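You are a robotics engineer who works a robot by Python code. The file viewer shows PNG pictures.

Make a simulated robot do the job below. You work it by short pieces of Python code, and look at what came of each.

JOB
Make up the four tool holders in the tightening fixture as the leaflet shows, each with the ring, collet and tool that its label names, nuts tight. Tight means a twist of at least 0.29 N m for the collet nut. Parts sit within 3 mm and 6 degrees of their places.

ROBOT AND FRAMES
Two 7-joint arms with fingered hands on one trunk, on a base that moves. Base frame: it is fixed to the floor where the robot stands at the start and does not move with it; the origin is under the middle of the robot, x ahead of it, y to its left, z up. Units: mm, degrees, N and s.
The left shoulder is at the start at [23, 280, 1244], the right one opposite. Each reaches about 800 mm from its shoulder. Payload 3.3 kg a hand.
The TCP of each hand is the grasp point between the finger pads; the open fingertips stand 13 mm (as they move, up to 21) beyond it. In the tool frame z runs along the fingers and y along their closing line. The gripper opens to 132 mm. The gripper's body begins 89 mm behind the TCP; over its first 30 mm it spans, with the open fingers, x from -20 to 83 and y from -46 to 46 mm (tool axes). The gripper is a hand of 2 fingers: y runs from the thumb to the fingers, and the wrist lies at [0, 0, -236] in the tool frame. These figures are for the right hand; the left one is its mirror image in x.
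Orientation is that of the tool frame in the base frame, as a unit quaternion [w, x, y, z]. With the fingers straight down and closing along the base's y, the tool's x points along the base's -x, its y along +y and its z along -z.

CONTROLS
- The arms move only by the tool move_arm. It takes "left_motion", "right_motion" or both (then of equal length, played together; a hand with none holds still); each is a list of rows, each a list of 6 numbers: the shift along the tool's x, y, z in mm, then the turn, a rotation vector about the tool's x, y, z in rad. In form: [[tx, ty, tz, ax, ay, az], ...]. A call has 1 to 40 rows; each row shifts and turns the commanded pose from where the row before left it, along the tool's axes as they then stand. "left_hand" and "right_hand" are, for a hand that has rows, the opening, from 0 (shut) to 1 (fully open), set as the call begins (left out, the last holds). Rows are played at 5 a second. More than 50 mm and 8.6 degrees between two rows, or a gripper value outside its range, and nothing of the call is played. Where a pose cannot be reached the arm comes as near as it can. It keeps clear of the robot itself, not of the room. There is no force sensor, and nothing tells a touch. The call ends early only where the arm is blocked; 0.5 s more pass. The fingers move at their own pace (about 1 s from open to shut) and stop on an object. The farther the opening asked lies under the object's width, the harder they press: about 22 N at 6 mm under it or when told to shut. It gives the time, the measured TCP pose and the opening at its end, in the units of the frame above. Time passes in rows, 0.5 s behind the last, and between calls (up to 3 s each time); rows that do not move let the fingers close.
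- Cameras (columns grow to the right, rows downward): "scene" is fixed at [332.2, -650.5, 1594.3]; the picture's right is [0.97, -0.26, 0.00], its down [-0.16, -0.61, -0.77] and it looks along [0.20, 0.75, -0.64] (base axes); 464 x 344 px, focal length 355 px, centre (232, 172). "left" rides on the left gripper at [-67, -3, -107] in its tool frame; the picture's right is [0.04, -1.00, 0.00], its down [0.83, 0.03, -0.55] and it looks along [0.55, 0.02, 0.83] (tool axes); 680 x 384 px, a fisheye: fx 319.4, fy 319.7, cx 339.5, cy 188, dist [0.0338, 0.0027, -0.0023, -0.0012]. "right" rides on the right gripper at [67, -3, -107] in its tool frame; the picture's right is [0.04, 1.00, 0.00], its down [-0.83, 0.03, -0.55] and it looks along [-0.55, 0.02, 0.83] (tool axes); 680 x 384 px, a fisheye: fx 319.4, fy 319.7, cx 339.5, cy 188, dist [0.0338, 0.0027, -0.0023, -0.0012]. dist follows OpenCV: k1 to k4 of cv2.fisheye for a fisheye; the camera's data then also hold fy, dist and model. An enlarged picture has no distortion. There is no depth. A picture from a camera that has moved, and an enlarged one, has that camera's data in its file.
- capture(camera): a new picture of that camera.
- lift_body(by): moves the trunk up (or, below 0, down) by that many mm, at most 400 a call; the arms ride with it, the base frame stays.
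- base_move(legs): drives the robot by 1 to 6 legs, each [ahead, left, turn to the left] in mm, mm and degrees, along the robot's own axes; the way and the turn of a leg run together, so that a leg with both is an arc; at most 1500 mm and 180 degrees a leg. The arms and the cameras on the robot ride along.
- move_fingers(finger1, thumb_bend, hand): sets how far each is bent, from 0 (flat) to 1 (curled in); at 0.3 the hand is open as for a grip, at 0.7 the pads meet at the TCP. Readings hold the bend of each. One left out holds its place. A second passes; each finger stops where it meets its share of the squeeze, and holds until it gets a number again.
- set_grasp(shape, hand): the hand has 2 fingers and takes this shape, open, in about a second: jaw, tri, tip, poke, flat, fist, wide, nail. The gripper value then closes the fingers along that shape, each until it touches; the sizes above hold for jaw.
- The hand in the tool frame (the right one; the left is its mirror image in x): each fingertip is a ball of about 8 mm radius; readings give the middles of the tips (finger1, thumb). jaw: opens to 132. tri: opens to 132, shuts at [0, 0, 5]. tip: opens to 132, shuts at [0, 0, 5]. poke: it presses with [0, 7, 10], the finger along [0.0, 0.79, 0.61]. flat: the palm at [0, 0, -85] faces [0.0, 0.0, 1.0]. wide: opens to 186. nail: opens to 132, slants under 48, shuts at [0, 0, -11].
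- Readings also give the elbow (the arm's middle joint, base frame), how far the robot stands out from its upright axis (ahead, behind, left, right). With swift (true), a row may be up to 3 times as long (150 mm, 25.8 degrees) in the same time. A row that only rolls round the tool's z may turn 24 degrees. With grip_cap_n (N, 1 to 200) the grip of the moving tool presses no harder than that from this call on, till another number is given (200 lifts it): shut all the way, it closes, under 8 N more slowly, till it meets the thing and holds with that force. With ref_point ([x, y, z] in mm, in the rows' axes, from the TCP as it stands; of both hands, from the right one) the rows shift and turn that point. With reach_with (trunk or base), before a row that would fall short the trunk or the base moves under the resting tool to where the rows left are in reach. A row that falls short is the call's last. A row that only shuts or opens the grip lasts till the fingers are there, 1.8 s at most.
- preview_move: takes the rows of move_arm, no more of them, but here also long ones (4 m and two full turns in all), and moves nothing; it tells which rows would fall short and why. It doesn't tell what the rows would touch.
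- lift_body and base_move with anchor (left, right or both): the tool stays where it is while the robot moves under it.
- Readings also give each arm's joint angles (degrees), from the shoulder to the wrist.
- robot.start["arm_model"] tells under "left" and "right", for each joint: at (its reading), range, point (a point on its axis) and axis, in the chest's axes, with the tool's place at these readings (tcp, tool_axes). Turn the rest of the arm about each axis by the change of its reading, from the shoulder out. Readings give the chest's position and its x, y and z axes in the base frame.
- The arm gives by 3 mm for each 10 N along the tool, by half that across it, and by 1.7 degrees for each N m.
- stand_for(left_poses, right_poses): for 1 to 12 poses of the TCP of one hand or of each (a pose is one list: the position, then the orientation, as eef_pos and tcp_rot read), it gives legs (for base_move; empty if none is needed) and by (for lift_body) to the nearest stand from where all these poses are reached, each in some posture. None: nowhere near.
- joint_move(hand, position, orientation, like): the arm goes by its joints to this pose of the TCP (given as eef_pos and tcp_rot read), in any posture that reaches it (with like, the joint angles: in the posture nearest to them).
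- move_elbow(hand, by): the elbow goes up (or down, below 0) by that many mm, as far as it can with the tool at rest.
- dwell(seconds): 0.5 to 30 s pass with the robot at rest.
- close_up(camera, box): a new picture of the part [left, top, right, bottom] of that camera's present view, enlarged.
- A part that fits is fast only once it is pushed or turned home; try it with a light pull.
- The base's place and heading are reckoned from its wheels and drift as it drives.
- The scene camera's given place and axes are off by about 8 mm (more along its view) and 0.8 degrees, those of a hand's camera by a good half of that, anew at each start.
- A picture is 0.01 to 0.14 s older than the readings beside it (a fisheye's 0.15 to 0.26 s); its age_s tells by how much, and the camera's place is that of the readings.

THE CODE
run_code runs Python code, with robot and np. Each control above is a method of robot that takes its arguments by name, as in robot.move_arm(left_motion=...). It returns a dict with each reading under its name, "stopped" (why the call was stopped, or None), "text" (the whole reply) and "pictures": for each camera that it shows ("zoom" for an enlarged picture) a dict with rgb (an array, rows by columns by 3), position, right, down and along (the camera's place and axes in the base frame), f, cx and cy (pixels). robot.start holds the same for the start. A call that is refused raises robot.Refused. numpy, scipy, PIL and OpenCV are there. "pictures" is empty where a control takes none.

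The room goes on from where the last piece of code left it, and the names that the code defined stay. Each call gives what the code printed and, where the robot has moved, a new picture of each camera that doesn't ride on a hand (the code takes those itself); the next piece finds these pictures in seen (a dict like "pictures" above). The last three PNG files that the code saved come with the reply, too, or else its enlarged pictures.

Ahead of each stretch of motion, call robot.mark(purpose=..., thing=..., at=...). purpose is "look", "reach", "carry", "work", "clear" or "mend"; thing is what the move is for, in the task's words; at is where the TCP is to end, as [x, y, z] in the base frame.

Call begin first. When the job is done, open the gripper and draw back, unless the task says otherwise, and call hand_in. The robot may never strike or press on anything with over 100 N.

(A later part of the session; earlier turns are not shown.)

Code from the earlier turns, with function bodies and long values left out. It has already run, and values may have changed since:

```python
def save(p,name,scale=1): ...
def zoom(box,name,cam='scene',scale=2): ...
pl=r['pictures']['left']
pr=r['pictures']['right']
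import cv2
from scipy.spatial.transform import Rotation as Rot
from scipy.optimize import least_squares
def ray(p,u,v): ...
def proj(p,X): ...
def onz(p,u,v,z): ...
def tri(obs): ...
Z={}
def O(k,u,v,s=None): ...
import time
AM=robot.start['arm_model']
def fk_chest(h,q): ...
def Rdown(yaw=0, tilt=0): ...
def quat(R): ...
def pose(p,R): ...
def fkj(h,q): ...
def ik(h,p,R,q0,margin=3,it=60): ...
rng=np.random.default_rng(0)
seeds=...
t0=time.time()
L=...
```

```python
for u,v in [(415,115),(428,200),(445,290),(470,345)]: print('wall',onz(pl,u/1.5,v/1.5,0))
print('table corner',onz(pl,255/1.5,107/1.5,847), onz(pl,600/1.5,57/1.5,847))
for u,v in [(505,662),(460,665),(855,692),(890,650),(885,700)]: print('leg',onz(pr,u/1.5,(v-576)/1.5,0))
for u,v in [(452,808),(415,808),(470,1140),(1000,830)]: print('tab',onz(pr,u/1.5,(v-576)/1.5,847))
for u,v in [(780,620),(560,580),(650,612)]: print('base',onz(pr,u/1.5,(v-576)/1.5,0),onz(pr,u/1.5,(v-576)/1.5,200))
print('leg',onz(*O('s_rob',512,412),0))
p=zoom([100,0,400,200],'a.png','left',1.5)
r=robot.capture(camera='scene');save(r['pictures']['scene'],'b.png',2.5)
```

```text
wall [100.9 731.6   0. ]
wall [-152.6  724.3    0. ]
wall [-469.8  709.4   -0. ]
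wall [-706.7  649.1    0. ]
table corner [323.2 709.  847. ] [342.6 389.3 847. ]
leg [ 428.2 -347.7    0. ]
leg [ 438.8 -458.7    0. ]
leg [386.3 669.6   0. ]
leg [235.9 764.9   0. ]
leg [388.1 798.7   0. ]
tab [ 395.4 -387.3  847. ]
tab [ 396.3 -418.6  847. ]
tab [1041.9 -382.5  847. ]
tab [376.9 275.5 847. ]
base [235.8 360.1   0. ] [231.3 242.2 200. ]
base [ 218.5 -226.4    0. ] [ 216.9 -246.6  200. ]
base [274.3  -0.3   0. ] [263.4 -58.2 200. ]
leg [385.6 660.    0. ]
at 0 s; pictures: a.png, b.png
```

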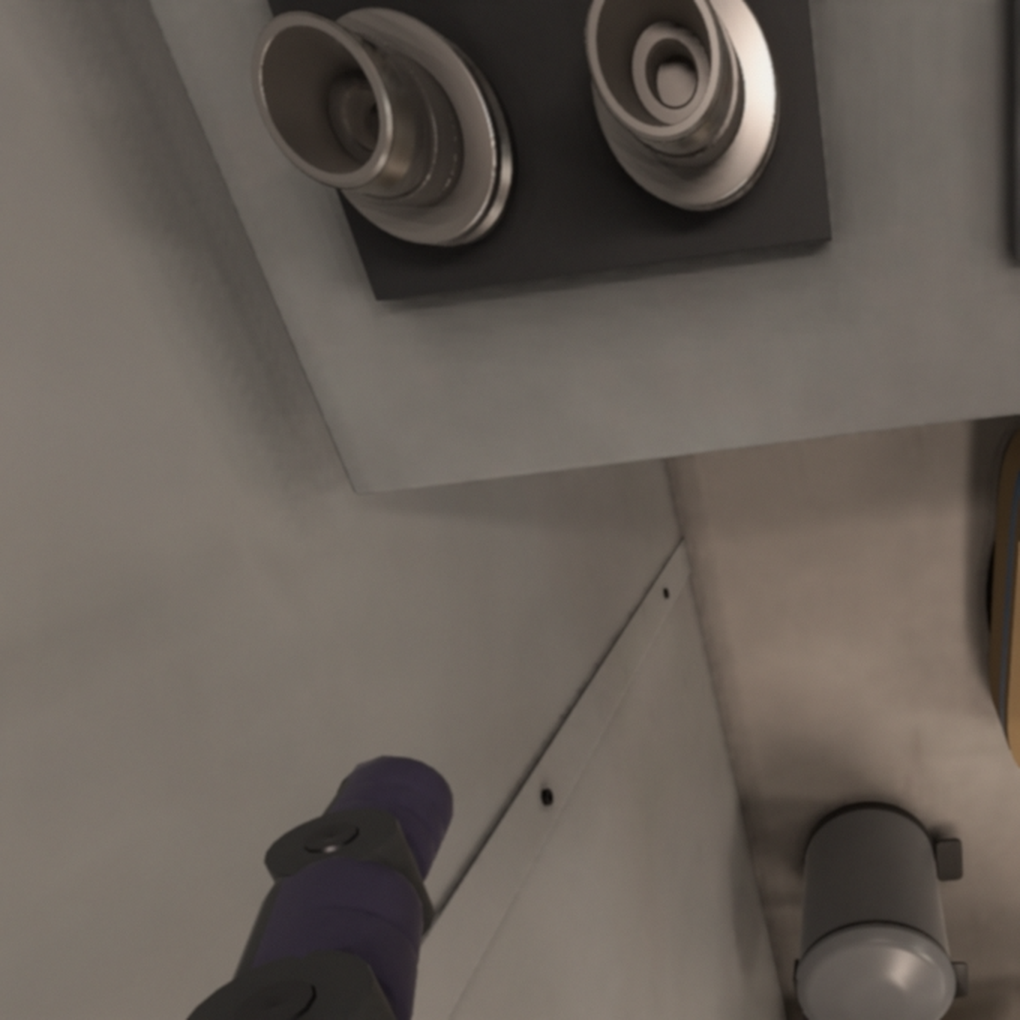

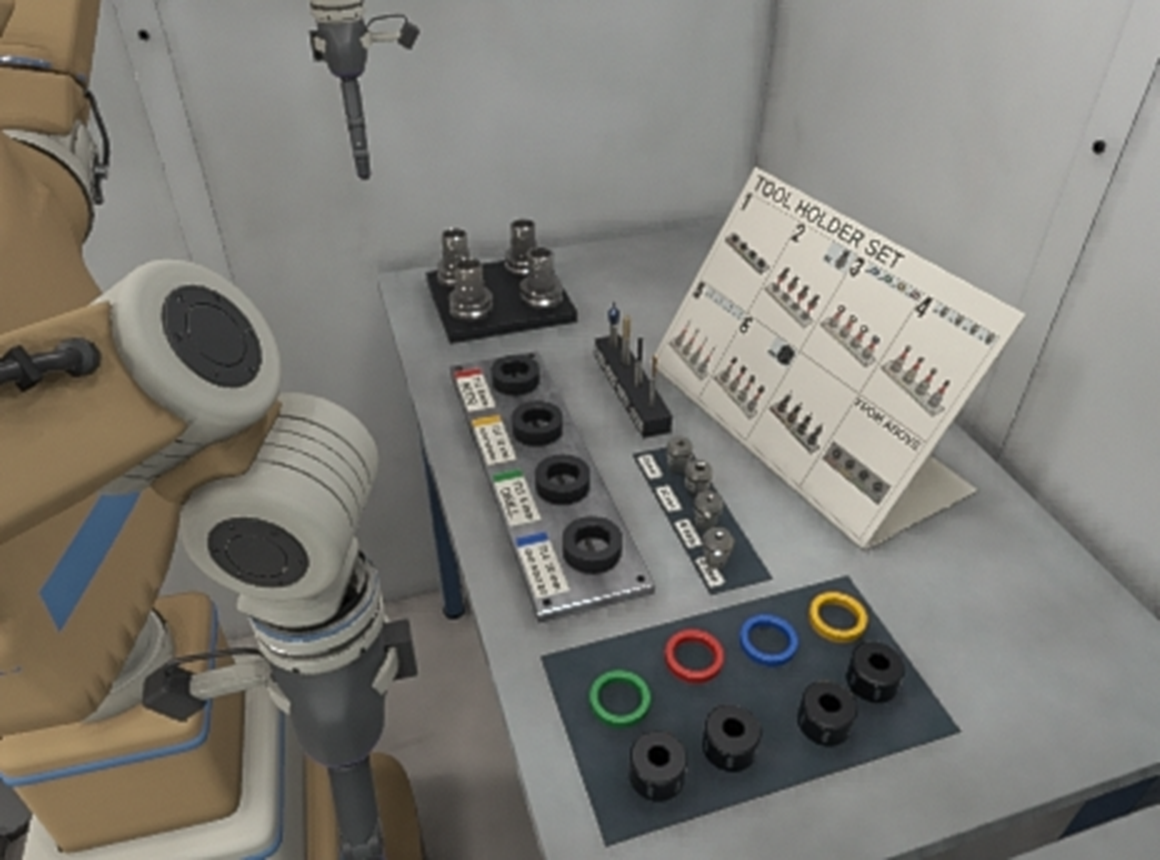

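```python
ST={'r':robot.start}
def cur(h='left'):
    r=ST['r'];q=r[h+'_tcp_rot'];return np.array(r[h+'_eef_pos'],float),Rot.from_quat([q[1],q[2],q[3],q[0]]).as_matrix()
def rows_from(p0,R0,poses):
    rows=[]
    for p,R in poses:
        p=np.array(p,float)
        rows.append([float(x) for x in np.r_[R0.T@(p-p0),Rot.from_matrix(R0.T@R).as_rotvec()]]);p0,R0=p,R
    return rows
def Rz(a): return Rot.from_euler('z',a,degrees=True).as_matrix()
def emu(stand,poses,dz=0):
    out=[]
    for p,R in poses:
        out.append((Rz(-stand[2])@(np.array(p,float)-[stand[0],stand[1],dz]),Rz(-stand[2])@R))
    return out
def prev(stand,poses,dz=0,pre=[]):
    p0,R0=cur()
    r=robot.preview_move(left_motion=rows_from(p0,R0,pre+emu(stand,poses,dz)))
    return r
D=Rdown(180)
for sgn in (90,-90):
    r=prev((60,40,-20),[([400,520,1100],Rdown(sgn-10)),([470,510,1000],D),([470,510,930],D),([470,510,1020],D),([520,14,1020],D),([520,14,950],D),([520,14,1060],D),([575,612,1060],D),([575,612,930],D),([575,612,1060],D),([496,332,1060],D),([496,332,950],D)])
    print(r['text'],[k for k in r])
```

```text
left hand would fall short: row 5, 6, 7, 8 (row 5: joint 1, 2, 5 at its end (1 is at the shoulder); short by 132.0 mm and 0.0 degrees; another posture of the arm reaches the last pose; with reach_with the robot looks for a place from which the rows are in reach)
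left fingertips at the last pose, as now bent (base frame): [[333.0, 355.0, 946.0], [282.0, 495.0, 947.0]] ['stopped', 'text', 'left hand would fall short', 'left fingertips at the last pose, as now bent (base frame)', 'pictures']
left hand would fall short: row 1, 2, 3, 4, 5, 6, 7, 8, 9, 10, 11, 12 (row 1: joint 2, 7 at its end (1 is at the shoulder); short by 146.0 mm and 56.0 degrees; another posture of the arm reaches the last pose; with reach_with the robot looks for a place from which the rows are in reach)
left fingertips at the last pose, as now bent (base frame): [[333.0, 355.0, 946.0], [282.0, 495.0, 947.0]] ['stopped', 'text', 'left hand would fall short', 'left fingertips at the last pose, as now bent (base frame)', 'pictures']
at 0 s; pictures: scene
```

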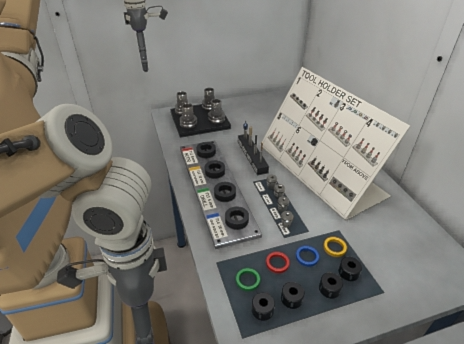

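```python
CH=np.array(robot.start['chest position']);CA=np.array(robot.start['chest axes']).T
def tochest(p,R): return CA.T@(np.array(p,float)-CH),CA.T@R
LO=np.array(AM['left']['range'])[:,0];HI=np.array(AM['left']['range'])[:,1]
def sols(p,R,n=40,h='left'):
    out=[]
    for i in range(n):
        q0=LO+rng.random(7)*(HI-LO);q0[6]*=.5
        q,e=ik(h,*tochest(p,R),q0,it=50)
        if e<1: out.append(q)
    return np.array(out)
for p in ([400,-20,960],[400,130,960],[380,280,960],[350,560,960],[500,280,960]):
    S=sols(p,Rdown(180),60)
    print(p,len(S))
    if len(S):
        S=S[np.argsort(S[:,1])]
        for q in S[::max(1,len(S)//8)]:
            print('   ',np.round(q),'elbow',np.round(CA@fkj('left',q)[3][3]+CH),'marg',round(np.minimum(q-LO,HI-q)[:6].min()))
```

```text
[400, -20, 960] 0
[400, 130, 960] 8
    [ 112.    8. -119.   92.  -64.   20.   84.] elbow [ 300.  297. 1336.] marg 20
    [ 107.   10. -111.   91.  -72.   16.   80.] elbow [ 305.  305. 1316.] marg 12
    [ 102.   11. -102.   89.  -80.   11.   77.] elbow [ 310.  310. 1294.] marg 4
    [ 101.   11. -101.   88.  -81.   11.   77.] elbow [ 310.  310. 1291.] marg 3
    [ 101.   11. -101.   88.  -81.   11.   77.] elbow [ 310.  310. 1291.] marg 3
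    [ 101.   11. -101.   88.  -81.   11.   77.] elbow [ 310.  310. 1291.] marg 3
    [ 101.   11. -101.   88.  -81.   11.   77.] elbow [ 310.  310. 1291.] marg 3
    [ 101.   11. -101.   88.  -81.   11.   77.] elbow [ 310.  310. 1291.] marg 3
[380, 280, 960] 11
    [ 127.   27. -144.  110.  -47.   19.   75.] elbow [ 253.  396. 1383.] marg 3
    [ 118.   34. -128.  108.  -62.   15.   71.] elbow [ 257.  423. 1347.] marg 19
    [ 114.   36. -121.  108.  -68.   13.   69.] elbow [ 259.  431. 1330.] marg 16
    [ 112.   37. -117.  107.  -72.   12.   68.] elbow [ 260.  435. 1320.] marg 12
    [ 105.   39. -106.  106.  -80.    9.   66.] elbow [ 262.  441. 1296.] marg 4
    [ 105.   39. -106.  106.  -80.    8.   66.] elbow [ 262.  441. 1295.] marg 4
    [ 104.   39. -105.  106.  -81.    8.   66.] elbow [ 262.  442. 1294.] marg 3
    [ 104.   39. -105.  106.  -81.    8.   66.] elbow [ 262.  442. 1294.] marg 3
    [ 104.   39. -105.  106.  -81.    8.   66.] elbow [ 262.  442. 1293.] marg 3
    [ 104.   39. -105.  106.  -81.    8.   66.] elbow [ 262.  442. 1293.] marg 3
    [ 104.   39. -105.  106.  -81.    8.   66.] elbow [ 262.  442. 1293.] marg 3
[350, 560, 960] 34
    [101.  11.  99.  78.  81.  12.  90.] elbow [ 299.  365. 1290.] marg 3
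    [105.  12. 105.  80.  74.  17.  87.] elbow [ 295.  367. 1307.] marg 10
    [126.  21. 134.  89.  32.  33.  66.] elbow [ 252.  401. 1381.] marg 13
    [132.  26. 144.  91.  15.  35.  57.] elbow [ 231.  422. 1393.] marg 3
    [ 123.   66. -134.   79.  -77.   15.   10.] elbow [ 150.  538. 1299.] marg 7
    [ 118.   67. -127.   78.  -81.   12.    9.] elbow [ 149.  540. 1291.] marg 3
    [-44. 122.  17.  85. -59.  25.  19.] elbow [ 157.  522. 1340.] marg 22
    [-41. 129.   3.  87. -45.  30.  26.] elbow [ 167.  505. 1364.] marg 18
    [-42. 144. -20.  91. -12.  36.  43.] elbow [ 198.  460. 1395.] marg 3
[500, 280, 960] 17
    [101. -18. 113.  54.  80.  20. 144.] elbow [ 305.  216. 1285.] marg 4
    [110. -15. 135.  64.  61.  33. 130.] elbow [ 300.  222. 1319.] marg 8
    [113. -13. 144.  67.  51.  38. 123.] elbow [ 297.  229. 1333.] marg 3
    [ 114.   13. -144.   67.  -51.   38.   57.] elbow [ 297.  331. 1334.] marg 3
    [ 110.   15. -134.   63.  -62.   33.   49.] elbow [ 300.  338. 1318.] marg 13
    [ 102.   18. -115.   55.  -78.   21.   37.] elbow [ 305.  344. 1289.] marg 6
    [ 101.   18. -112.   53.  -81.   19.   35.] elbow [ 306.  344. 1284.] marg 3
    [ 101.   18. -111.   53.  -81.   19.   35.] elbow [ 306.  344. 1284.] marg 3
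    [ 101.   18. -111.   53.  -81.   19.   35.] elbow [ 306.  344. 1284.] marg 3
at 0 s; pictures: none, as the robot has not moved
```

```python
def ikm(h,p,R,q0,it=40):
    q=np.clip(np.array(q0,float),LO+1,HI-1)
    for _ in range(it):
        x,B,J,P=fkj(h,q)
        e=np.r_[p-x,cv2.Rodrigues(R@B.T)[0].ravel()*300]
        a=np.maximum(q-LO,.3);b=np.maximum(HI-q,.3)
        g=(1/a**2-1/b**2);Hd=2/a**3+2/b**3+2e-6
        g[6]*=.1;Hd[6]*=.1
        W=1/Hd
        dq0=W*g
        dq=dq0+W*(J.T@np.linalg.solve((J*W)@J.T+1.0*np.eye(6),e-J@dq0))
        mx=np.abs(dq).max()
        if mx>12:dq*=12/mx
        q=np.clip(q+dq,LO+.3,HI-.3)
        if mx<0.1:break
    x,B,J,P=fkj(h,q)
    e=np.linalg.norm(np.r_[p-x,cv2.Rodrigues(R@B.T)[0].ravel()*300])
    return q,e,np.minimum(q-LO,HI-q)[:6].min(),P
fam={'down':[40,15,0,60,0,-90,-90],'Aout':[112,20,-125,85,-60,20,65],'B':[-30,125,-10,90,-45,25,20],'out':[30,50,-50,70,40,-80,-90]}
t0=time.time()
for name,q0 in fam.items():
  for dz in ((-550,-480,-400,-330) if name in('down','out') else (-400,-300,-200)):
    print(name,dz)
    for dx in (250,330,410,490,540):
        row=[]
        for dy in (-320,-240,-160,-80,0,100,200,300,400):
            q,e,mg,P=ikm('left',*tochest(CH+[dx+17,280+dy,dz],Rdown(180)),q0,30)
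            row.append('%3d'%mg if e<2 else '  .')
        print('   ',dx,' '.join(row))
print(time.time()-t0)
```

```text
down -550
    250   .  16  23  23  23  21  24  30   .
    330   .  12  18  21  23  26  30  36   .
    410   .   .  16  24  29  35  29   .   .
    490   .   .   .   .   .   .   .   .   .
    540   .   .   .   .   .   .   .   .   .
down -480
    250   .  10   .   .   8   8   9  14  27
    330   .  10  12  10  10  10  13  21   .
    410   .   7  13  17  16  17  24   .   .
    490   .   .   .  18  25   .   .   .   .
    540   .   .   .   .   .   .   .   .   .
down -400
    250   .   .   .   .   .   .   .   .   9
    330   .   .   .   .   .   .   .   .  22
    410   .   4   4   .   .   .   7  20   .
    490   .   .  12  20  13  19  26   .   .
    540   .   .   .   .   .   .   .   .   .
down -330
    250   .   .   .   .   .   .   .   .   .
    330   .   .   .   .   .   .   .   .  17
    410   .   .   .   .   .   .   .   .   .
    490   .   .   .   .   .   .  18   .   .
    540   .   .   .  17  19  20   .   .   .
Aout -400
    250   2  15  23  20  18  18  16  16  19
    330   0  15  23  22  21  20  19  19   .
    410   .   7  21  22  22  21  20   .   .
    490   .   .   .  14  20  13   .   .   .
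    540   .   .   .   .   .   .   .   .   .
Aout -300
    250   3  16  19  10   7  11   3   0   4
    330   1  16  24  22  19  14  10   9   .
    410   .  10  22  21  19  16  13   8   .
    490   .   .   6  16  16  14   .   .   .
    540   .   .   .   .   .   .   .   .   .
Aout -200
    250   5  20  17   8   5   6   .   .   .
    330   1  17  24  21  17  10   3   .   .
    410   .   9  21  19  16  11   6   .   .
    490   .   .   .   9   9   3   .   .   .
    540   .   .   .   .   .   .   .   .   .
B -400
    250   .   .   .   .   .   4   .   .   .
    330   .   .   .   .   .   0   3   .   .
    410   .   .   .   .   .   .   .   .   .
    490   .   .   .   .   .   .   .   .   .
    540   .   .   .   .   .   .   .   .   .
B -300
    250   .   .   .   .   6  11  24  29  27
    330   .   .   .   .   2  12  18  19   .
    410   .   .   .   .   .   3   6   2   .
    490   .   .   .   .   .   .   .   .   .
    540   .   .   .   .   .   .   .   .   .
B -200
    250   .   .   .   .   5  10  19  19  19
    330   .   .   .   .   4  12  15  15  11
    410   .   .   .   .   .   4   6   .   .
    490   .   .   .   .   .   .   .   .   .
    540   .   .   .   .   .   .   .   .   .
out -550
    250   .  16  23  23  23  21  24  30   .
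    330   .  12  18  21  23  26  30  36   .
    410   .   .  16  24  29  35  29   .   .
    490   .   .   .   .   .   .   .   .   .
    540   .   .   .   .   .   .   .   .   .
out -480
    250   .   .   .   .   8   8   9  14  27
    330   .   .  12  10  10  10  13  21   .
    410   .   .  13  17  16  17  24   .   .
    490   .   .   .  18  25   .   .   .   .
    540   .   .   .   .   .   .   .   .   .
out -400
    250   .   .   .   .   .   .   .   .   9
    330   .   .   .   .   .   .   .   5  22
    410   .   .   .   .   .   .   7  20   .
    490   .   .  12  20  13  19  26   .   .
    540   .   .   .   .   .   .   .   .   .
out -330
    250   .   .   .   .   .   .   .   .   .
    330   .   .   .   .   .   .   .   .  17
    410   .   .   .   .   .   .   .   5   .
    490   .   .   .   .   .   .  18   .   .
    540   .   .   .  17  19  20   .   .   .
6.452252149581909
at 0 s; pictures: none, as the robot has not moved
```

```python
from scipy.interpolate import RegularGridInterpolator as RGI
gx=np.arange(0,601,40);gy=np.arange(-400,561,40);gz=[-420,-330,-240,-150]
M=np.full((len(gx),len(gy),len(gz)),-10.)
t0=time.time()
for k,dz in enumerate(gz):
    for i,dx in enumerate(gx):
        for j,dy in enumerate(gy):
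            if np.hypot(dx,dy)>580 or np.hypot(dx,dy)<160: continue
            q,e,mg,P=ikm('left',*tochest(CH+[dx+17,280+dy,dz],Rdown(180)),fam['Aout'],22)
            M[i,j,k]=mg if e<2 else -min(10,e/3)
print(time.time()-t0)
for k in (1,2):
    print(gz[k]);print('    ',' '.join('%4d'%y for y in gy))
    for i,dx in enumerate(gx): print('%4d'%dx,' '.join('%4d'%m for m in M[i,:,k]))
MI=RGI((gx,gy,gz),M,bounds_error=False,fill_value=-10)
```

```text
7.393360376358032
-330
     -400 -360 -320 -280 -240 -200 -160 -120  -80  -40    0   40   80  120  160  200  240  280  320  360  400  440  480  520  560
   0  -10  -10  -10  -10  -10  -10  -10  -10  -10  -10  -10  -10  -10  -10  -10   -2    3    4    8    8    8    7    6   -7  -10
  40  -10  -10  -10  -10   -9   -7  -10  -10  -10  -10  -10  -10  -10  -10  -10   -2    5   12   13   12   13   11    8   -7  -10
  80  -10  -10  -10   -6   -1    0   -8  -10  -10  -10  -10  -10  -10  -10   -8    0   10   19   19   17   14    0    0    2   -6
 120  -10  -10   -6    0    4    5   -2  -10  -10  -10  -10  -10  -10  -10   -3    0   -1   -1    0    0    0    0    4    0   -9
 160  -10  -10   -1    4    9   10    3   -2   -7  -10  -10  -10   -8   -3    0   -1   -1   -1    0    0    7    0   -7   -3  -10
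 200  -10   -7    1    7   13   17   10    5    1   -1   -2   -1    1    5    4   -1   -1    0   -1   -1    1    7   -1  -10  -10
 240  -10   -5    3    9   15   22   19   13   10    7    6    7   10   11    8    6    4    3    3    5    7   10  -10  -10  -10
 280  -10   -5    3   10   16   23   24   23   19   17   17   17   15   13   11   10    8    8    8    9   10   -3  -10  -10  -10
 320  -10   -7    2    9   16   23   24   23   22   21   19   18   16   15   13   12   11   11   11   11   -1  -10  -10  -10  -10
 360  -10  -10   -2    7   14   22   23   22   22   21   19   18   17   16   15   14   13   13   13    9  -10  -10  -10  -10  -10
 400  -10  -10  -10   -1   11   19   22   22   21   20   20   19   18   17   16   15   14   14    6  -10  -10  -10  -10  -10  -10
 440  -10  -10  -10  -10   -1   13   20   20   20   20   19   18   18   17   16   15   14   -4  -10  -10  -10  -10  -10  -10  -10
 480  -10  -10  -10  -10   -4    1   11   18   19   18   18   17   17   16   13   -3  -10  -10  -10  -10  -10  -10  -10  -10  -10
 520  -10  -10  -10  -10  -10  -10  -10   -9   -6   -4   -4   -2   -6   -9  -10  -10  -10  -10  -10  -10  -10  -10  -10  -10  -10
 560  -10  -10  -10  -10  -10  -10  -10  -10  -10  -10  -10  -10  -10  -10  -10  -10  -10  -10  -10  -10  -10  -10  -10  -10  -10
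 600  -10  -10  -10  -10  -10  -10  -10  -10  -10  -10  -10  -10  -10  -10  -10  -10  -10  -10  -10  -10  -10  -10  -10  -10  -10
-240
     -400 -360 -320 -280 -240 -200 -160 -120  -80  -40    0   40   80  120  160  200  240  280  320  360  400  440  480  520  560
   0  -10  -10  -10  -10  -10  -10  -10  -10  -10  -10  -10  -10  -10  -10  -10  -10  -10  -10  -10    0   -1  -10  -10  -10  -10
  40  -10  -10  -10   -8   -1   -6  -10  -10  -10  -10  -10  -10  -10  -10  -10  -10  -10  -10  -10  -10  -10  -10  -10  -10  -10
  80  -10  -10  -10   -3   -1   -3  -10  -10  -10  -10  -10  -10  -10  -10  -10  -10  -10  -10  -10  -10  -10  -10  -10  -10  -10
 120  -10  -10   -6    4    9    1   -8  -10  -10  -10  -10  -10  -10  -10  -10  -10  -10  -10  -10  -10  -10  -10  -10  -10  -10
 160  -10  -10    0    7   14    6    0   -8  -10  -10  -10  -10  -10  -10  -10  -10  -10  -10  -10  -10  -10  -10  -10  -10  -10
 200  -10   -6    3   10   17   13    6    1   -3   -7   -8   -7   -4    0   -7  -10  -10  -10  -10  -10  -10  -10  -10  -10  -10
 240  -10   -6    4   11   18   21   14    9    5    3    2    3    5    5    0   -6  -10  -10  -10  -10   -8   -5  -10  -10  -10
 280  -10   -4    4   11   18   25   24   19   15   13   12   13   11    8    4    1   -1   -3   -4   -2    0   -4  -10  -10  -10
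 320  -10   -6    2   10   17   25   25   23   22   20   17   15   12   10    7    5    3    2    2    2   -2  -10  -10  -10  -10
 360  -10  -10   -4    7   15   22   23   22   21   19   17   15   13   11    9    7    6    5    4   -1  -10  -10  -10  -10  -10
 400  -10  -10  -10   -1   11   19   22   21   20   19   17   15   14   12   10    9    7    6   -3  -10  -10  -10  -10  -10  -10
 440  -10  -10  -10  -10    4   13   20   19   19   18   16   15   13   12   10    9    5   -8  -10  -10  -10  -10  -10  -10  -10
 480  -10  -10  -10   -9   -3    0   10   14   15   15   14   13   12   10    4   -6  -10  -10  -10  -10  -10  -10  -10  -10  -10
 520  -10  -10  -10  -10  -10   -9  -10  -10   -7   -5   -5   -6   -8  -10  -10  -10  -10  -10  -10  -10  -10  -10  -10  -10  -10
 560  -10  -10  -10  -10  -10  -10  -10  -10  -10  -10  -10  -10  -10  -10  -10  -10  -10  -10  -10  -10  -10  -10  -10  -10  -10
 600  -10  -10  -10  -10  -10  -10  -10  -10  -10  -10  -10  -10  -10  -10  -10  -10  -10  -10  -10  -10  -10  -10  -10  -10  -10
at 0 s; pictures: none, as the robot has not moved
```

```python
gz=[-510,-420,-330,-240,-150]
M0=np.full((len(gx),len(gy),1),-10.)
for i,dx in enumerate(gx):
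    for j,dy in enumerate(gy):
        if np.hypot(dx,dy)>580 or np.hypot(dx,dy)<160: continue
        q,e,mg,P=ikm('left',*tochest(CH+[dx+17,280+dy,-510],Rdown(180)),fam['Aout'],22)
        M0[i,j,0]=mg if e<2 else -min(10,e/3)
M=np.concatenate([M0,M],2);MI=RGI((gx,gy,gz),M,bounds_error=False,fill_value=-10)
SK={1:(496,332),2:(504,225),3:(512,119),4:(520,14)}
T={}
for k,v in dict(A=(462,605),B=(572,610),C=(468,507),D=(577,512)).items():T[k]=(v,(940,1010))
for k,v in SK.items():T['S%d'%k]=(v,(915,1060))
for k,v in dict(green=(498,-175),red=(584,-148),blue=(664,-149),yellow=(746,-141)).items():T[k]=(v,(855,930))
for k,v in dict(n1=(509,-256),n2=(582,-248),n3=(678,-248),n4=(743,-219)).items():T[k]=(v,(868,930))
for k,v in dict(c10=(663,119),c12=(671,72),c6=(662,18),c8=(651,-38)).items():T[k]=(v,(880,960))
for k,v in dict(t12=(647,367),t10=(650,317),t8=(653,266),t6=(656,218)).items():T[k]=(v,(940,1020))
G=np.array([(x,y,h,l) for x in range(0,181,15) for y in range(-100,301,20) for h in range(-45,61,5) for l in (0,40,80,120)],float)
def margins(G,hand,key):
    (x,y),zs=T[key];a=np.radians(G[:,2]);dx=x-G[:,0];dy=y-G[:,1]
    X=dx*np.cos(a)+dy*np.sin(a)-23;Y=-dx*np.sin(a)+dy*np.cos(a)
    Y=Y-280 if hand=='left' else -Y-280
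    return np.min([MI(np.c_[X,Y,z-1244-G[:,3]]) for z in zs],0)
MG={(h,k):margins(G,h,k) for h in('left','right') for k in T}
def best(hand,keys,n=4,xmax=180):
    m=np.min([MG[(hand,k)] for k in keys],0);m=np.where(G[:,0]<=xmax,m,-99);i=np.argsort(-m)[:n]
    print(hand,keys,[(tuple(int(a) for a in G[j]),round(m[j],1)) for j in i])
SS=['S1','S2','S3','S4']
best('left',list('ABCD')+SS);best('left',list('ABCD')+SS[:3])
best('right',['green','red','blue','yellow']+SS);best('right',['green','red','blue','yellow']+SS[1:]);best('right',['green','red','blue']+SS)
best('right',['n1','n2','n3','n4']+SS);best('right',['n1','n2','n3','n4']+SS[1:]);best('right',['n1','n2']+SS);best('right',['n3','n4']+SS[2:])
for h in('left','right'):
    best(h,['c10','c12','c6','c8']+SS);best(h,['t10','t12','t6','t8']+SS);best(h,['c10','c12','c6','c8','t10','t12','t6','t8']+SS)
p=zoom([380,0,680,300],'a.png','left',1.5);Z['l_rob']=p
```

```text
left ['A', 'B', 'C', 'D', 'S1', 'S2', 'S3', 'S4'] [((180, 0, 0, 120), np.float64(10.0)), ((105, 40, -20, 120), np.float64(9.1)), ((0, 140, -35, 120), np.float64(8.9)), ((15, 100, -30, 120), np.float64(8.8))]
left ['A', 'B', 'C', 'D', 'S1', 'S2', 'S3'] [((180, 60, 5, 120), np.float64(13.4)), ((150, 80, 0, 120), np.float64(12.5)), ((150, 60, 0, 120), np.float64(12.3)), ((150, 40, 0, 120), np.float64(12.2))]
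right ['green', 'red', 'blue', 'yellow', 'S1', 'S2', 'S3', 'S4'] [((75, 120, 40, 120), np.float64(10.2)), ((105, 160, 30, 80), np.float64(9.7)), ((60, 100, 45, 120), np.float64(9.5)), ((90, 140, 35, 80), np.float64(9.2))]
right ['green', 'red', 'blue', 'yellow', 'S2', 'S3', 'S4'] [((105, 60, 35, 120), np.float64(16.3)), ((120, 100, 30, 120), np.float64(16.1)), ((45, -20, 50, 120), np.float64(16.0)), ((105, 80, 35, 120), np.float64(15.8))]
right ['green', 'red', 'blue', 'S1', 'S2', 'S3', 'S4'] [((135, 280, 15, 120), np.float64(14.2)), ((105, 260, 20, 120), np.float64(13.6)), ((150, 300, 10, 80), np.float64(13.4)), ((90, 220, 25, 120), np.float64(13.3))]
right ['n1', 'n2', 'n3', 'n4', 'S1', 'S2', 'S3', 'S4'] [((90, 140, 35, 80), np.float64(9.2)), ((60, 100, 45, 120), np.float64(9.0)), ((75, 100, 40, 80), np.float64(8.9)), ((75, 120, 40, 120), np.float64(8.9))]
right ['n1', 'n2', 'n3', 'n4', 'S2', 'S3', 'S4'] [((105, 60, 35, 120), np.float64(16.9)), ((75, 40, 40, 120), np.float64(16.7)), ((90, 40, 40, 120), np.float64(16.7)), ((75, 0, 45, 120), np.float64(16.6))]
right ['n1', 'n2', 'S1', 'S2', 'S3', 'S4'] [((135, 280, 15, 120), np.float64(14.2)), ((75, 260, 20, 120), np.float64(14.0)), ((120, 280, 15, 120), np.float64(13.9)), ((90, 260, 20, 120), np.float64(13.8))]
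right ['n3', 'n4', 'S3', 'S4'] [((120, -40, 40, 120), np.float64(21.6)), ((120, -80, 45, 120), np.float64(21.5)), ((105, -40, 40, 120), np.float64(21.4)), ((105, 0, 35, 120), np.float64(21.4))]
left ['c10', 'c12', 'c6', 'c8', 'S1', 'S2', 'S3', 'S4'] [((180, -80, -5, 80), np.float64(4.6)), ((180, -60, -5, 40), np.float64(3.8)), ((165, -100, -5, 80), np.float64(3.8)), ((180, -100, 0, 0), np.float64(3.6))]
left ['t10', 't12', 't6', 't8', 'S1', 'S2', 'S3', 'S4'] [((180, -60, 5, 120), np.float64(15.5)), ((165, -40, 0, 120), np.float64(14.5)), ((150, 0, -5, 120), np.float64(14.4)), ((180, -20, 0, 120), np.float64(14.1))]
left ['c10', 'c12', 'c6', 'c8', 't10', 't12', 't6', 't8', 'S1', 'S2', 'S3', 'S4'] [((180, -80, -5, 80), np.float64(4.6)), ((180, -60, -5, 40), np.float64(3.8)), ((165, -100, -5, 80), np.float64(3.8)), ((180, -100, 0, 0), np.float64(3.6))]
right ['c10', 'c12', 'c6', 'c8', 'S1', 'S2', 'S3', 'S4'] [((135, 280, 15, 120), np.float64(14.2)), ((120, 280, 15, 120), np.float64(13.9)), ((105, 260, 20, 120), np.float64(13.6)), ((120, 300, 15, 120), np.float64(13.4))]
right ['t10', 't12', 't6', 't8', 'S1', 'S2', 'S3', 'S4'] [((150, 300, 20, 80), np.float64(5.1)), ((135, 300, 20, 40), np.float64(4.9)), ((165, 300, 20, 120), np.float64(4.9)), ((180, 300, 15, 0), np.float64(4.4))]
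right ['c10', 'c12', 'c6', 'c8', 't10', 't12', 't6', 't8', 'S1', 'S2', 'S3', 'S4'] [((150, 300, 20, 80), np.float64(5.1)), ((135, 300, 20, 40), np.float64(4.9)), ((165, 300, 20, 120), np.float64(4.9)), ((180, 300, 15, 0), np.float64(4.4))]
at 0 s; pictures: a.png
```

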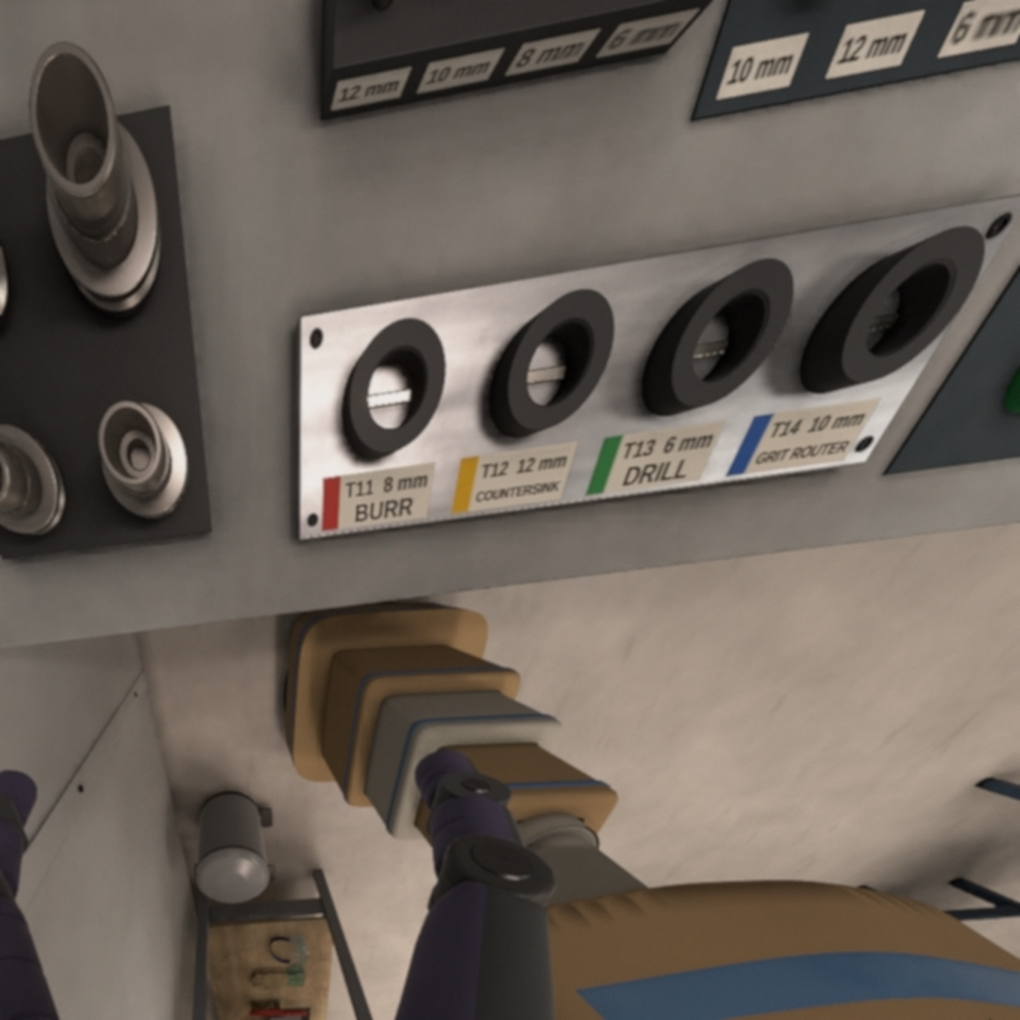

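```python
print(tri([O('s_rob',232,547),O('l_rob',608,788)]))
print(tri([O('s_rob',315,672),O('l_rob',552,718)]))
print(onz(*O('s_rob',243,400),tri([O('s_rob',232,547),O('l_rob',608,788)])[0][2]))
print('edge',[onz(*O('l_rob',u,v),847) for u,v in[(0,646),(500,587),(1015,524)]])
print('base',[onz(*O('l_rob',u,v),z) for u,v in[(297,620),(480,612),(305,775)] for z in (200,300)])
for st in [(105,40,-20,100),(120,20,-15,100),(135,20,-12,100),(90,140,35,100),(100,160,30,100),(100,200,28,100)]:
    g=np.array([st],float);h='left' if st[2]<0 else 'right'
    print(st,h,{k:int(margins(g,h,k)[0]) for k in T})
# joint-space path of posture change
q0=np.array(AM['left']['at'])
q1,e,mg,P=ikm('left',*tochest([330,470,1060],Rdown(180)),fam['Aout']);print(q1,e,mg)
for s in np.linspace(0,1,9):
    x,B,J,P=fkj('left',q0+(q1-q0)*s);print(CA@x+CH,CA@P[3]+CH,CA@P[5]+CH,np.round(B[:,2],2))
```

```text
(array([ 94.2, -85.3, 807. ]), [np.float64(5.5999804899807915), np.float64(5.599980489980859)])
(array([ 128.4, -120.7,  628.6]), [np.float64(4.395843510266346), np.float64(4.395843510266376)])
[101.   80.6 807. ]
edge [array([321.6, 701. , 847. ]), array([355.4, 190.3, 847. ]), array([ 386.8, -257.4,  847. ])]
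base [array([240.8, 268.7, 200. ]), array([255.2, 287. , 300. ]), array([ 240.3, -199.8,  200. ]), array([ 254.8, -137.6,  300. ]), array([-224.6,  207.9,  200. ]), array([-166.7,  231.9,  300. ])]
(105, 40, -20, 100) left {'A': 1, 'B': 7, 'C': 0, 'D': 6, 'S1': 7, 'S2': 15, 'S3': 21, 'S4': 22, 'green': -10, 'red': -10, 'blue': -10, 'yellow': -10, 'n1': -10, 'n2': -10, 'n3': -10, 'n4': -10, 'c10': 11, 'c12': 0, 'c6': -6, 'c8': -9, 't12': 14, 't10': 15, 't8': 16, 't6': 17}
(120, 20, -15, 100) left {'A': 3, 'B': 8, 'C': 0, 'D': 9, 'S1': 9, 'S2': 16, 'S3': 22, 'S4': 21, 'green': -10, 'red': -10, 'blue': -10, 'yellow': -10, 'n1': -10, 'n2': -10, 'n3': -10, 'n4': -10, 'c10': 10, 'c12': 0, 'c6': -6, 'c8': -8, 't12': 15, 't10': 16, 't8': 17, 't6': 18}
(135, 20, -12, 100) left {'A': 0, 'B': 10, 'C': 0, 'D': 11, 'S1': 10, 'S2': 16, 'S3': 23, 'S4': 19, 'green': -10, 'red': -10, 'blue': -10, 'yellow': -10, 'n1': -10, 'n2': -10, 'n3': -10, 'n4': -10, 'c10': 9, 'c12': -2, 'c6': -7, 'c8': -9, 't12': 15, 't10': 16, 't8': 18, 't6': 18}
(90, 140, 35, 100) right {'A': -10, 'B': -10, 'C': -9, 'D': -10, 'S1': 10, 'S2': 22, 'S3': 18, 'S4': 10, 'green': 18, 'red': 19, 'blue': 19, 'yellow': 10, 'n1': 29, 'n2': 36, 'n3': 20, 'n4': 7, 'c10': 20, 'c12': 20, 'c6': 19, 'c8': 18, 't12': -10, 't10': -9, 't8': -1, 't6': 15}
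(100, 160, 30, 100) right {'A': -10, 'B': -10, 'C': -10, 'D': -10, 'S1': 7, 'S2': 23, 'S3': 19, 'S4': 12, 'green': 21, 'red': 18, 'blue': 20, 'yellow': 4, 'n1': 31, 'n2': 24, 'n3': 20, 'n4': 0, 'c10': 20, 'c12': 20, 'c6': 20, 'c8': 18, 't12': -10, 't10': -9, 't8': -2, 't6': 14}
(100, 200, 28, 100) right {'A': -10, 'B': -10, 'C': -10, 'D': -10, 'S1': 15, 'S2': 23, 'S3': 17, 'S4': 10, 'green': 25, 'red': 18, 'blue': 20, 'yellow': -1, 'n1': 37, 'n2': 23, 'n3': 19, 'n4': -5, 'c10': 20, 'c12': 20, 'c6': 19, 'c8': 18, 't12': -10, 't10': -8, 't8': 7, 't6': 18}
[ 149.2   58.8 -145.1  104.   -82.4   25.1   33.1] 0.08830247029651189 1.5827076499159034
[ 325.2  467.7 1164.6] [  99.3  438.7 1478. ] [ 324.8  467.6 1401. ] [ 0.  0. -1.]
[ 272.7  539.6 1159.2] [  20.2  488.9 1449.3] [ 238.6  563.5 1391.8] [ 0.2 -0.1 -1. ]
[ 236.8  557.4 1109. ] [ -28.9  528.7 1390. ] [ 180.9  617.7 1330.6] [ 0.2 -0.2 -0.9]
[ 235.2  528.  1048.3] [ -37.5  556.  1321.5] [ 173.2  628.6 1253. ] [ 0.3 -0.4 -0.9]
[ 257.   472.3 1005.4] [  -8.7  570.4 1267.1] [ 207.7  604.6 1194.9] [ 0.2 -0.6 -0.8]
[282.9 418.6 987.5] [  42.6  572.3 1244.2] [ 259.8  560.7 1174.9] [ 0.1 -0.6 -0.8]
[303.6 392.8 989.2] [  95.4  563.5 1259.2] [ 305.3  514.5 1191.8] [ 0.  -0.5 -0.9]
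[ 320.7  410.2 1010.1] [ 129.1  545.7 1306.7] [ 330.6  481.4 1235.3] [-0.  -0.3 -0.9]
[ 330.1  470.  1059.9] [ 129.1  521.1 1372. ] [ 330.   470.  1296.3] [ 0.  0. -1.]
at 0 s; pictures: none, as the robot has not moved
```

```python
def follow(st,wps,h='left',q0=None,verbose=False):
    q=np.array(fam['Aout'] if q0 is None else q0,float);out=[];last=None
    for name,p,R in wps:
        p=np.array(p,float)
        n=1 if last is None else max(1,int(np.linalg.norm(p-last)/80))
        for s in range(1,n+1):
            pp=p if last is None else last+(p-last)*s/n
            (a,B),=emu(st[:3],[(pp,R)],st[3])
            q,e,mg,P=ikm(h,*tochest(a,B),q,40 if last is None else 15)
        last=p
        el=Rz(st[2])@(CA@P[3]+CH)+[st[0],st[1],st[3]]
        out.append('%s:%s'%(name,int(mg) if e<2 else 'X%d'%e))
        if verbose: print(name,np.round(q),np.round(el),round(e,1))
    return out
W=[('S3',[512,119,1060],D),('S3l',[512,119,950],D),('S4',[520,14,1030],D),('S4l',[520,14,950],D),('S1',[496,332,1060],D),('S1l',[496,332,950],D),('C',[468,507,1050],D),('Cl',[468,507,935],D),('A',[462,605,1020],D),('Al',[462,605,935],D),('B',[572,610,1020],D),('Bl',[572,610,935],D),('D',[577,512,1020],D),('t12',[647,367,1080],D),('t12l',[647,367,930],D),('t6',[656,218,930],D)]
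for st in [(105,40,-20,120),(120,60,-15,120),(90,60,-20,120),(75,80,-22,120),(150,20,-8,120),(180,0,0,120),(60,80,-25,120),(105,60,-15,150),(90,60,-20,150),(120,40,-12,150)]:
    print(st,' '.join(follow(st,W)))
follow((105,60,-16,130),W,verbose=True)
```

```text
(105, 40, -20, 120) S3:21 S3l:22 S4:22 S4l:22 S1:8 S1l:18 C:26 Cl:38 A:32 Al:46 B:25 Bl:X36 D:X4 t12:13 t12l:X38 t6:X77
(120, 60, -15, 120) S3:23 S3l:23 S4:17 S4l:15 S1:13 S1l:20 C:6 Cl:22 A:35 Al:36 B:19 Bl:X43 D:19 t12:7 t12l:X51 t6:X107
(90, 60, -20, 120) S3:22 S3l:23 S4:22 S4l:21 S1:11 S1l:19 C:X2 Cl:30 A:34 Al:43 B:21 Bl:X45 D:23 t12:9 t12l:X46 t6:X92
(75, 80, -22, 120) S3:21 S3l:22 S4:21 S4l:20 S1:11 S1l:19 C:X2 Cl:28 A:33 Al:44 B:23 Bl:X27 D:X3 t12:9 t12l:X48 t6:X96
(150, 20, -8, 120) S3:23 S3l:23 S4:16 S4l:15 S1:14 S1l:20 C:X8 Cl:20 A:36 Al:X6 B:X7 Bl:X54 D:13 t12:4 t12l:X60 t6:X115
(180, 0, 0, 120) S3:24 S3l:23 S4:11 S4l:10 S1:16 S1l:20 C:5 Cl:20 A:8 Al:21 B:14 Bl:17 D:15 t12:15 t12l:22 t6:22
(60, 80, -25, 120) S3:21 S3l:22 S4:21 S4l:21 S1:10 S1l:19 C:X3 Cl:35 A:32 Al:46 B:27 Bl:X36 D:27 t12:11 t12l:X46 t6:X86
(105, 60, -15, 150) S3:22 S3l:23 S4:16 S4l:14 S1:15 S1l:22 C:29 Cl:X17 A:4 Al:32 B:15 Bl:28 D:16 t12:15 t12l:24 t6:24
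(90, 60, -20, 150) S3:22 S3l:23 S4:22 S4l:21 S1:13 S1l:22 C:28 Cl:32 A:38 Al:43 B:14 Bl:29 D:14 t12:14 t12l:25 t6:24
(120, 40, -12, 150) S3:23 S3l:23 S4:16 S4l:14 S1:15 S1l:22 C:5 Cl:X4 A:6 Al:29 B:16 Bl:29 D:16 t12:15 t12l:24 t6:24
S3 [ 110.   16. -121.  103.  -61.   12.  101.] [ 485.  301. 1453.] 0.0
S3l [  90.   15. -119.   91.  -61.   -2.   92.] [ 495.  293. 1354.] 0.0
S4 [ 101.   -5. -120.   75.  -62.   18.   97.] [ 466.  198. 1413.] 0.0
S4l [  87.   -7. -118.   62.  -63.    9.   88.] [ 462.  189. 1340.] 0.0
S1 [ 117.   59. -128.  125.  -70.    2.   78.] [ 424.  507. 1433.] 0.0
S1l [  87.   58. -116.  112.  -63.  -13.   68.] [ 437.  499. 1349.] 0.0
C [ -4. 110. -23. 117. -56.   6.  41.] [ 314.  580. 1463.] 1.9
Cl [-49. 110.  -6. 106. -32.  -1.  41.] [ 369.  561. 1416.] 11.0
A [ -0. 110. -42.  98. -45.  14.  23.] [ 303.  587. 1455.] 0.0
Al [ 12.  92. -51.  87. -50.   4.  13.] [ 304.  598. 1366.] 0.0
B [ 102.   73. -124.   58.  -71.   15.    2.] [ 382.  556. 1379.] 0.0
Bl [  75.   67. -110.   47.  -59.   18.    2.] [ 399.  536. 1327.] 0.0
D [ 106.   72. -124.   81.  -71.    8.   25.] [ 388.  550. 1388.] 0.0
t12 [ 112.   45. -130.   75.  -70.   20.   45.] [ 463.  446. 1437.] 0.0
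t12l [  82.   41. -115.   58.  -60.   10.   37.] [ 475.  424. 1327.] 0.0
t6 [  83.   17. -119.   46.  -61.   15.   51.] [ 491.  307. 1320.] 0.0
at 0 s; pictures: none, as the robot has not moved
```

```python
def pv(st,wps,h='left'):
    p0,R0=cur(h)
    r=robot.preview_move(**{h+'_motion':rows_from(p0,R0,emu(st[:3],wps,st[3]))})
    return r['text'].split('\n')[0]
for st in [(105,40,-20,120),(90,60,-20,150),(180,0,0,120),(200,0,0,160),(140,40,-25,160),(140,100,-35,160)]:
    w=[([480,520,1150],Rdown(90)),([468,507,1030],D),([468,507,935],D),([468,507,985],D),([496,332,1000],D),([504,225,1000],D),([512,119,1000],D),([520,14,1000],D),([520,14,950],D),([520,14,1000],D),([577,512,1000],D),([572,610,935],D)]
    print(st,pv(st,w))
```

```text
(105, 40, -20, 120) every row is in reach
(90, 60, -20, 150) every row is in reach
(180, 0, 0, 120) left hand would fall short: row 6, 7, 8, 9, 10, 11, 12 (row 6: joint 1, 2 at its end (1 is at the shoulder); short by 58.0 mm and 0.0 degrees; another posture of the arm reaches the last pose; with reach_with the robot looks for a place from which the rows are in reach)
(200, 0, 0, 160) left hand would fall short: row 3, 6, 7, 8, 9, 10, 11, 12 (row 3: joint 1 at its end (1 is at the shoulder); short by 12.0 mm and 0.0 degrees; another posture of the arm reaches the last pose; with reach_with the robot looks for a place from which the rows are in reach)
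(140, 40, -25, 160) every row is in reach
(140, 100, -35, 160) every row is in reach
at 0 s; pictures: scene
```

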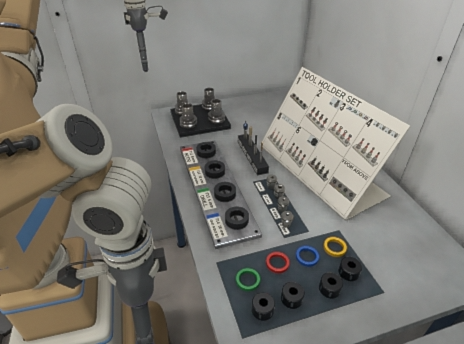

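```python
for st in [(105,40,-20,120),(90,60,-20,140),(110,50,-22,140)]:
    w=[([480,520,1150],Rdown(90)),([468,507,1030],D),([468,507,935],D),([468,507,1000],D),([520,14,1010],D),([520,14,950],D),([520,14,1010],D),([577,512,1030],D),([577,512,935],D),([577,512,1000],D),([512,119,1010],D),([512,119,950],D),([512,119,1010],D),([462,605,1030],D),([462,605,935],D),([462,605,1000],D),([504,225,1010],D),([504,225,950],D),([504,225,1010],D),([572,610,1010],D),([572,610,935],D),([572,610,1000],D),([496,332,1010],D),([496,332,950],D)]
    print(st,pv(st,w))
```

```text
Traceback (most recent call last):
  File "code19", line 4, in <module>
    print(st,pv(st,w))
             ~~^^^^^^
  File "code18", line 4, in pv
    r=robot.preview_move(**{h+'_motion':rows_from(p0,R0,emu(st[:3],wps,st[3]))})
Refused: row 23 goes too far
at 0 s; pictures: scene
```

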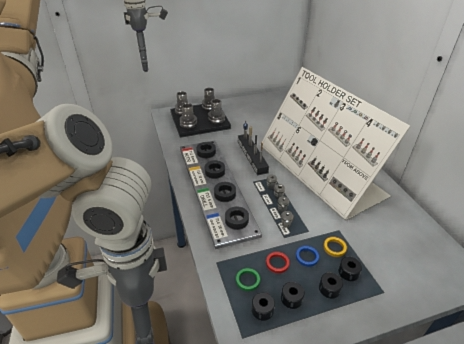

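```python
for st in [(105,40,-20,120),(90,60,-20,140),(110,50,-22,140)]:
    print(st,pv(st,w[:22]))
    w2=w[:7]+[([650,320,1030],D),([647,367,940],D),([647,367,1080],D),([504,225,1080],D),([656,218,1030],D),([656,218,940],D),([656,218,1080],D),([496,332,1080],D),([496,332,1010],D),([520,14,1080],D)]
    print('   tools',pv(st,w2))
```

```text
(105, 40, -20, 120) every row is in reach
   tools every row is in reach
(90, 60, -20, 140) every row is in reach
   tools every row is in reach
Traceback (most recent call last):
  File "code20", line 3, in <module>
    print(st,pv(st,w[:22]))
             ~~^^^^^^^^^^^
  File "code18", line 4, in pv
    r=robot.preview_move(**{h+'_motion':rows_from(p0,R0,emu(st[:3],wps,st[3]))})
Refused: row 22 goes too far
at 0 s; pictures: scene
```

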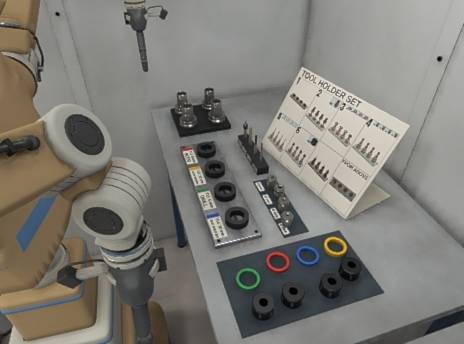

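```python
import pickle
PICS=[]   # all kept pictures
STAND={'i':0}
def keep(p,cam,tag):
    p=dict(p);p['cam']=cam;p['stand']=STAND['i'];p['tag']=tag
    if cam!='scene': p['tcp']=cur(cam)
    PICS.append(p);p['id']=len(PICS)-1;return p
def zb(cam,box,tag=''):
    return keep(robot.close_up(camera=cam,box=[float(b) for b in box])['pictures']['zoom'],cam,tag)
S0=robot.start['pictures']['scene']
def sz(X,tag='',mag=6):
    u,v=proj(S0,X)[0];w=464/mag/2;h=344/mag/2
    u=np.clip(u,w,464-w);v=np.clip(v,h,344-h)
    return zb('scene',[u-w,v-h,u+w,v+h],tag)
SC={}
for k,X in dict(hold=(520,560,910),S12=(480,280,880),S34=(500,70,880),tools=(650,295,900),col=(660,40,870),gr=(540,-160,855),by=(705,-145,855),n12=(545,-252,865),n34=(710,-235,865),leafA=(800,330,1000),leafB=(800,80,1000)).items():
    SC[k]=sz(X,k)
RS={}
for k,b in dict(a=[365,200,478,313],b=[350,255,463,368],c=[560,190,680,290],d=[560,240,680,340]).items(): RS[k]=zb('right',b,'start'+k)
robot.mark(purpose='reach',thing='tool holder',at=[468,507,1100])
r=robot.lift_body(by=130);ST['r']=r;print(r['text'])
r=robot.base_move(legs=[[91,62,-20]]);ST['r']=r;print(r['text'])
STAND['i']=1
r=robot.capture(camera='left');L1=keep(r['pictures']['left'],'left','full');save(L1,'a.png',1.5)
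```

```text
time_s: 2.1
left_eef_pos: [328.2, 468.0, 1292.2]
left_tcp_rot: [-0.001, 0.0, 1.0, -0.001]
left_width: 131.9
left_shape: jaw
left_bend: [0.3, 0.3]
left_fingertips: [[0.6, 73.6, 5.2], [-0.1, -75.8, 5.5]]
left_joint angles: [-12.2, 146.5, 6.0, 98.6, -63.6, 51.5, -148.7]
left_elbow: [98.8, 435.9, 1604.4]
right_eef_pos: [275.1, -343.8, 1221.9]
right_tcp_rot: [-0.001, 0.0, 1.0, 0.0]
right_width: 131.8
right_shape: jaw
right_bend: [0.3, 0.3]
right_fingertips: [[0.0, 74.1, 4.9], [-0.2, -74.3, 4.6]]
right_joint angles: [-13.0, 139.7, 25.4, 132.9, -55.5, 36.0, 72.0]
right_elbow: [97.1, -458.5, 1589.4]
trunk travel left (down, up): [-655.0, 106.0]
robot x, y, heading: [-2.0, 0.3, -0.1]
stands out: [420.0, 280.0, 551.0, 531.0]
chest position: [4.1, 0.6, 1372.9]
chest axes: [[1.0, 0.0, -0.0044], [0.0, 1.0, -0.0003], [0.0044, 0.0003, 1.0]]
time_s: 3.7
left_eef_pos: [567.0, 372.5, 1293.2]
left_tcp_rot: [-0.001, 0.174, 0.985, 0.001]
left_width: 131.9
left_shape: jaw
left_bend: [0.3, 0.3]
left_fingertips: [[0.6, 73.6, 5.2], [-0.1, -75.8, 5.5]]
left_joint angles: [-11.7, 146.4, 5.8, 99.0, -63.7, 51.4, -148.7]
left_elbow: [342.8, 423.7, 1605.6]
right_eef_pos: [237.6, -371.9, 1224.1]
right_tcp_rot: [0.001, 0.175, 0.985, 0.001]
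right_width: 131.8
right_shape: jaw
right_bend: [0.3, 0.3]
right_fingertips: [[0.0, 74.1, 4.9], [-0.2, -74.3, 4.6]]
right_joint angles: [-12.5, 139.5, 25.5, 133.2, -55.6, 36.2, 72.1]
right_elbow: [32.5, -418.6, 1590.5]
trunk travel left (down, up): [-655.0, 106.0]
robot x, y, heading: [103.2, 43.9, -20.3]
stands out: [416.0, 304.0, 550.0, 532.0]
chest position: [104.0, 44.1, 1371.7]
chest axes: [[0.939, -0.3439, -0.0028], [0.3439, 0.939, 0.0003], [0.0025, -0.0012, 1.0]]
at 4 s; pictures: scene, a.png
```

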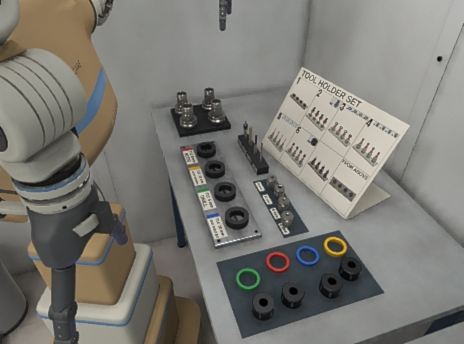

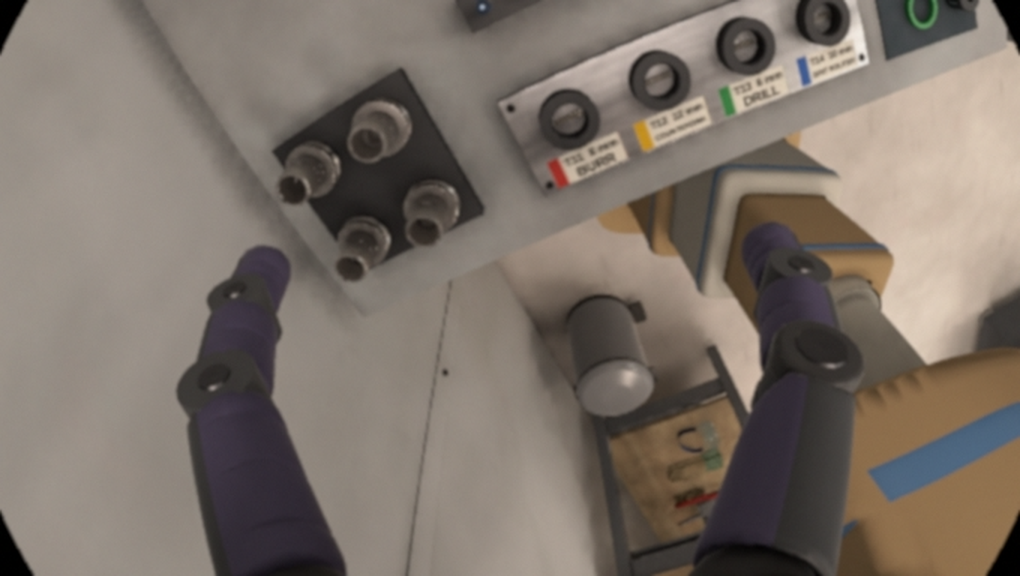

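```python
CAMN={'left':dict(pos=np.array([-67,-3,-107.]),right=[0.04,-1,0],down=[0.83,0.03,-0.55],along=[0.55,0.02,0.83])}
FULL={}
def full(cam,tag='full'):
    p=keep(robot.capture(camera=cam)['pictures'][cam],cam,tag);FULL[cam]=p;return p
FULL['left']=L1
def hz(cam,X,half=57,tag=''):
    u,v=proj(FULL[cam],X)[0]
    u=np.clip(u,half,680-half);v=np.clip(v,half,384-half)
    return zb(cam,[u-half,v-half,u+half,v+half],tag)
a=zb('left',[178,40,328,190],'hold');b=zb('left',[330,15,480,135],'S12');c=zb('left',[465,0,585,90],'S34')
save(a,'a.png',1.5);save(b,'b.png',1.5);save(c,'c.png',1.5)
print([(p['id'],p['rgb'].shape,p['f']) for p in (a,b,c)])
tl=zb('left',[120,140,234,254],'tipA');tr=zb('left',[460,130,574,244],'tipB')
r=robot.capture(camera='right');R1=keep(r['pictures']['right'],'right','full');FULL['right']=R1
R1a=hz('right',[540,-200,860],tag='gr');R1b=hz('right',[710,-190,860],tag='by');R1c=hz('right',[515,60,880],tag='S34');R1d=hz('right',[660,40,880],tag='col')
print([(p['id'],p['tag']) for p in PICS])
```

```text
[(16, (680, 680, 3), 1227.5), (17, (680, 680, 3), 1238.5), (18, (680, 680, 3), 1027.0)]
[(0, 'hold'), (1, 'S12'), (2, 'S34'), (3, 'tools'), (4, 'col'), (5, 'gr'), (6, 'by'), (7, 'n12'), (8, 'n34'), (9, 'leafA'), (10, 'leafB'), (11, 'starta'), (12, 'startb'), (13, 'startc'), (14, 'startd'), (15, 'full'), (16, 'hold'), (17, 'S12'), (18, 'S34'), (19, 'tipA'), (20, 'tipB'), (21, 'full'), (22, 'gr'), (23, 'by'), (24, 'S34'), (25, 'col')]
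at 4 s; pictures: a.png, b.png, c.png
```

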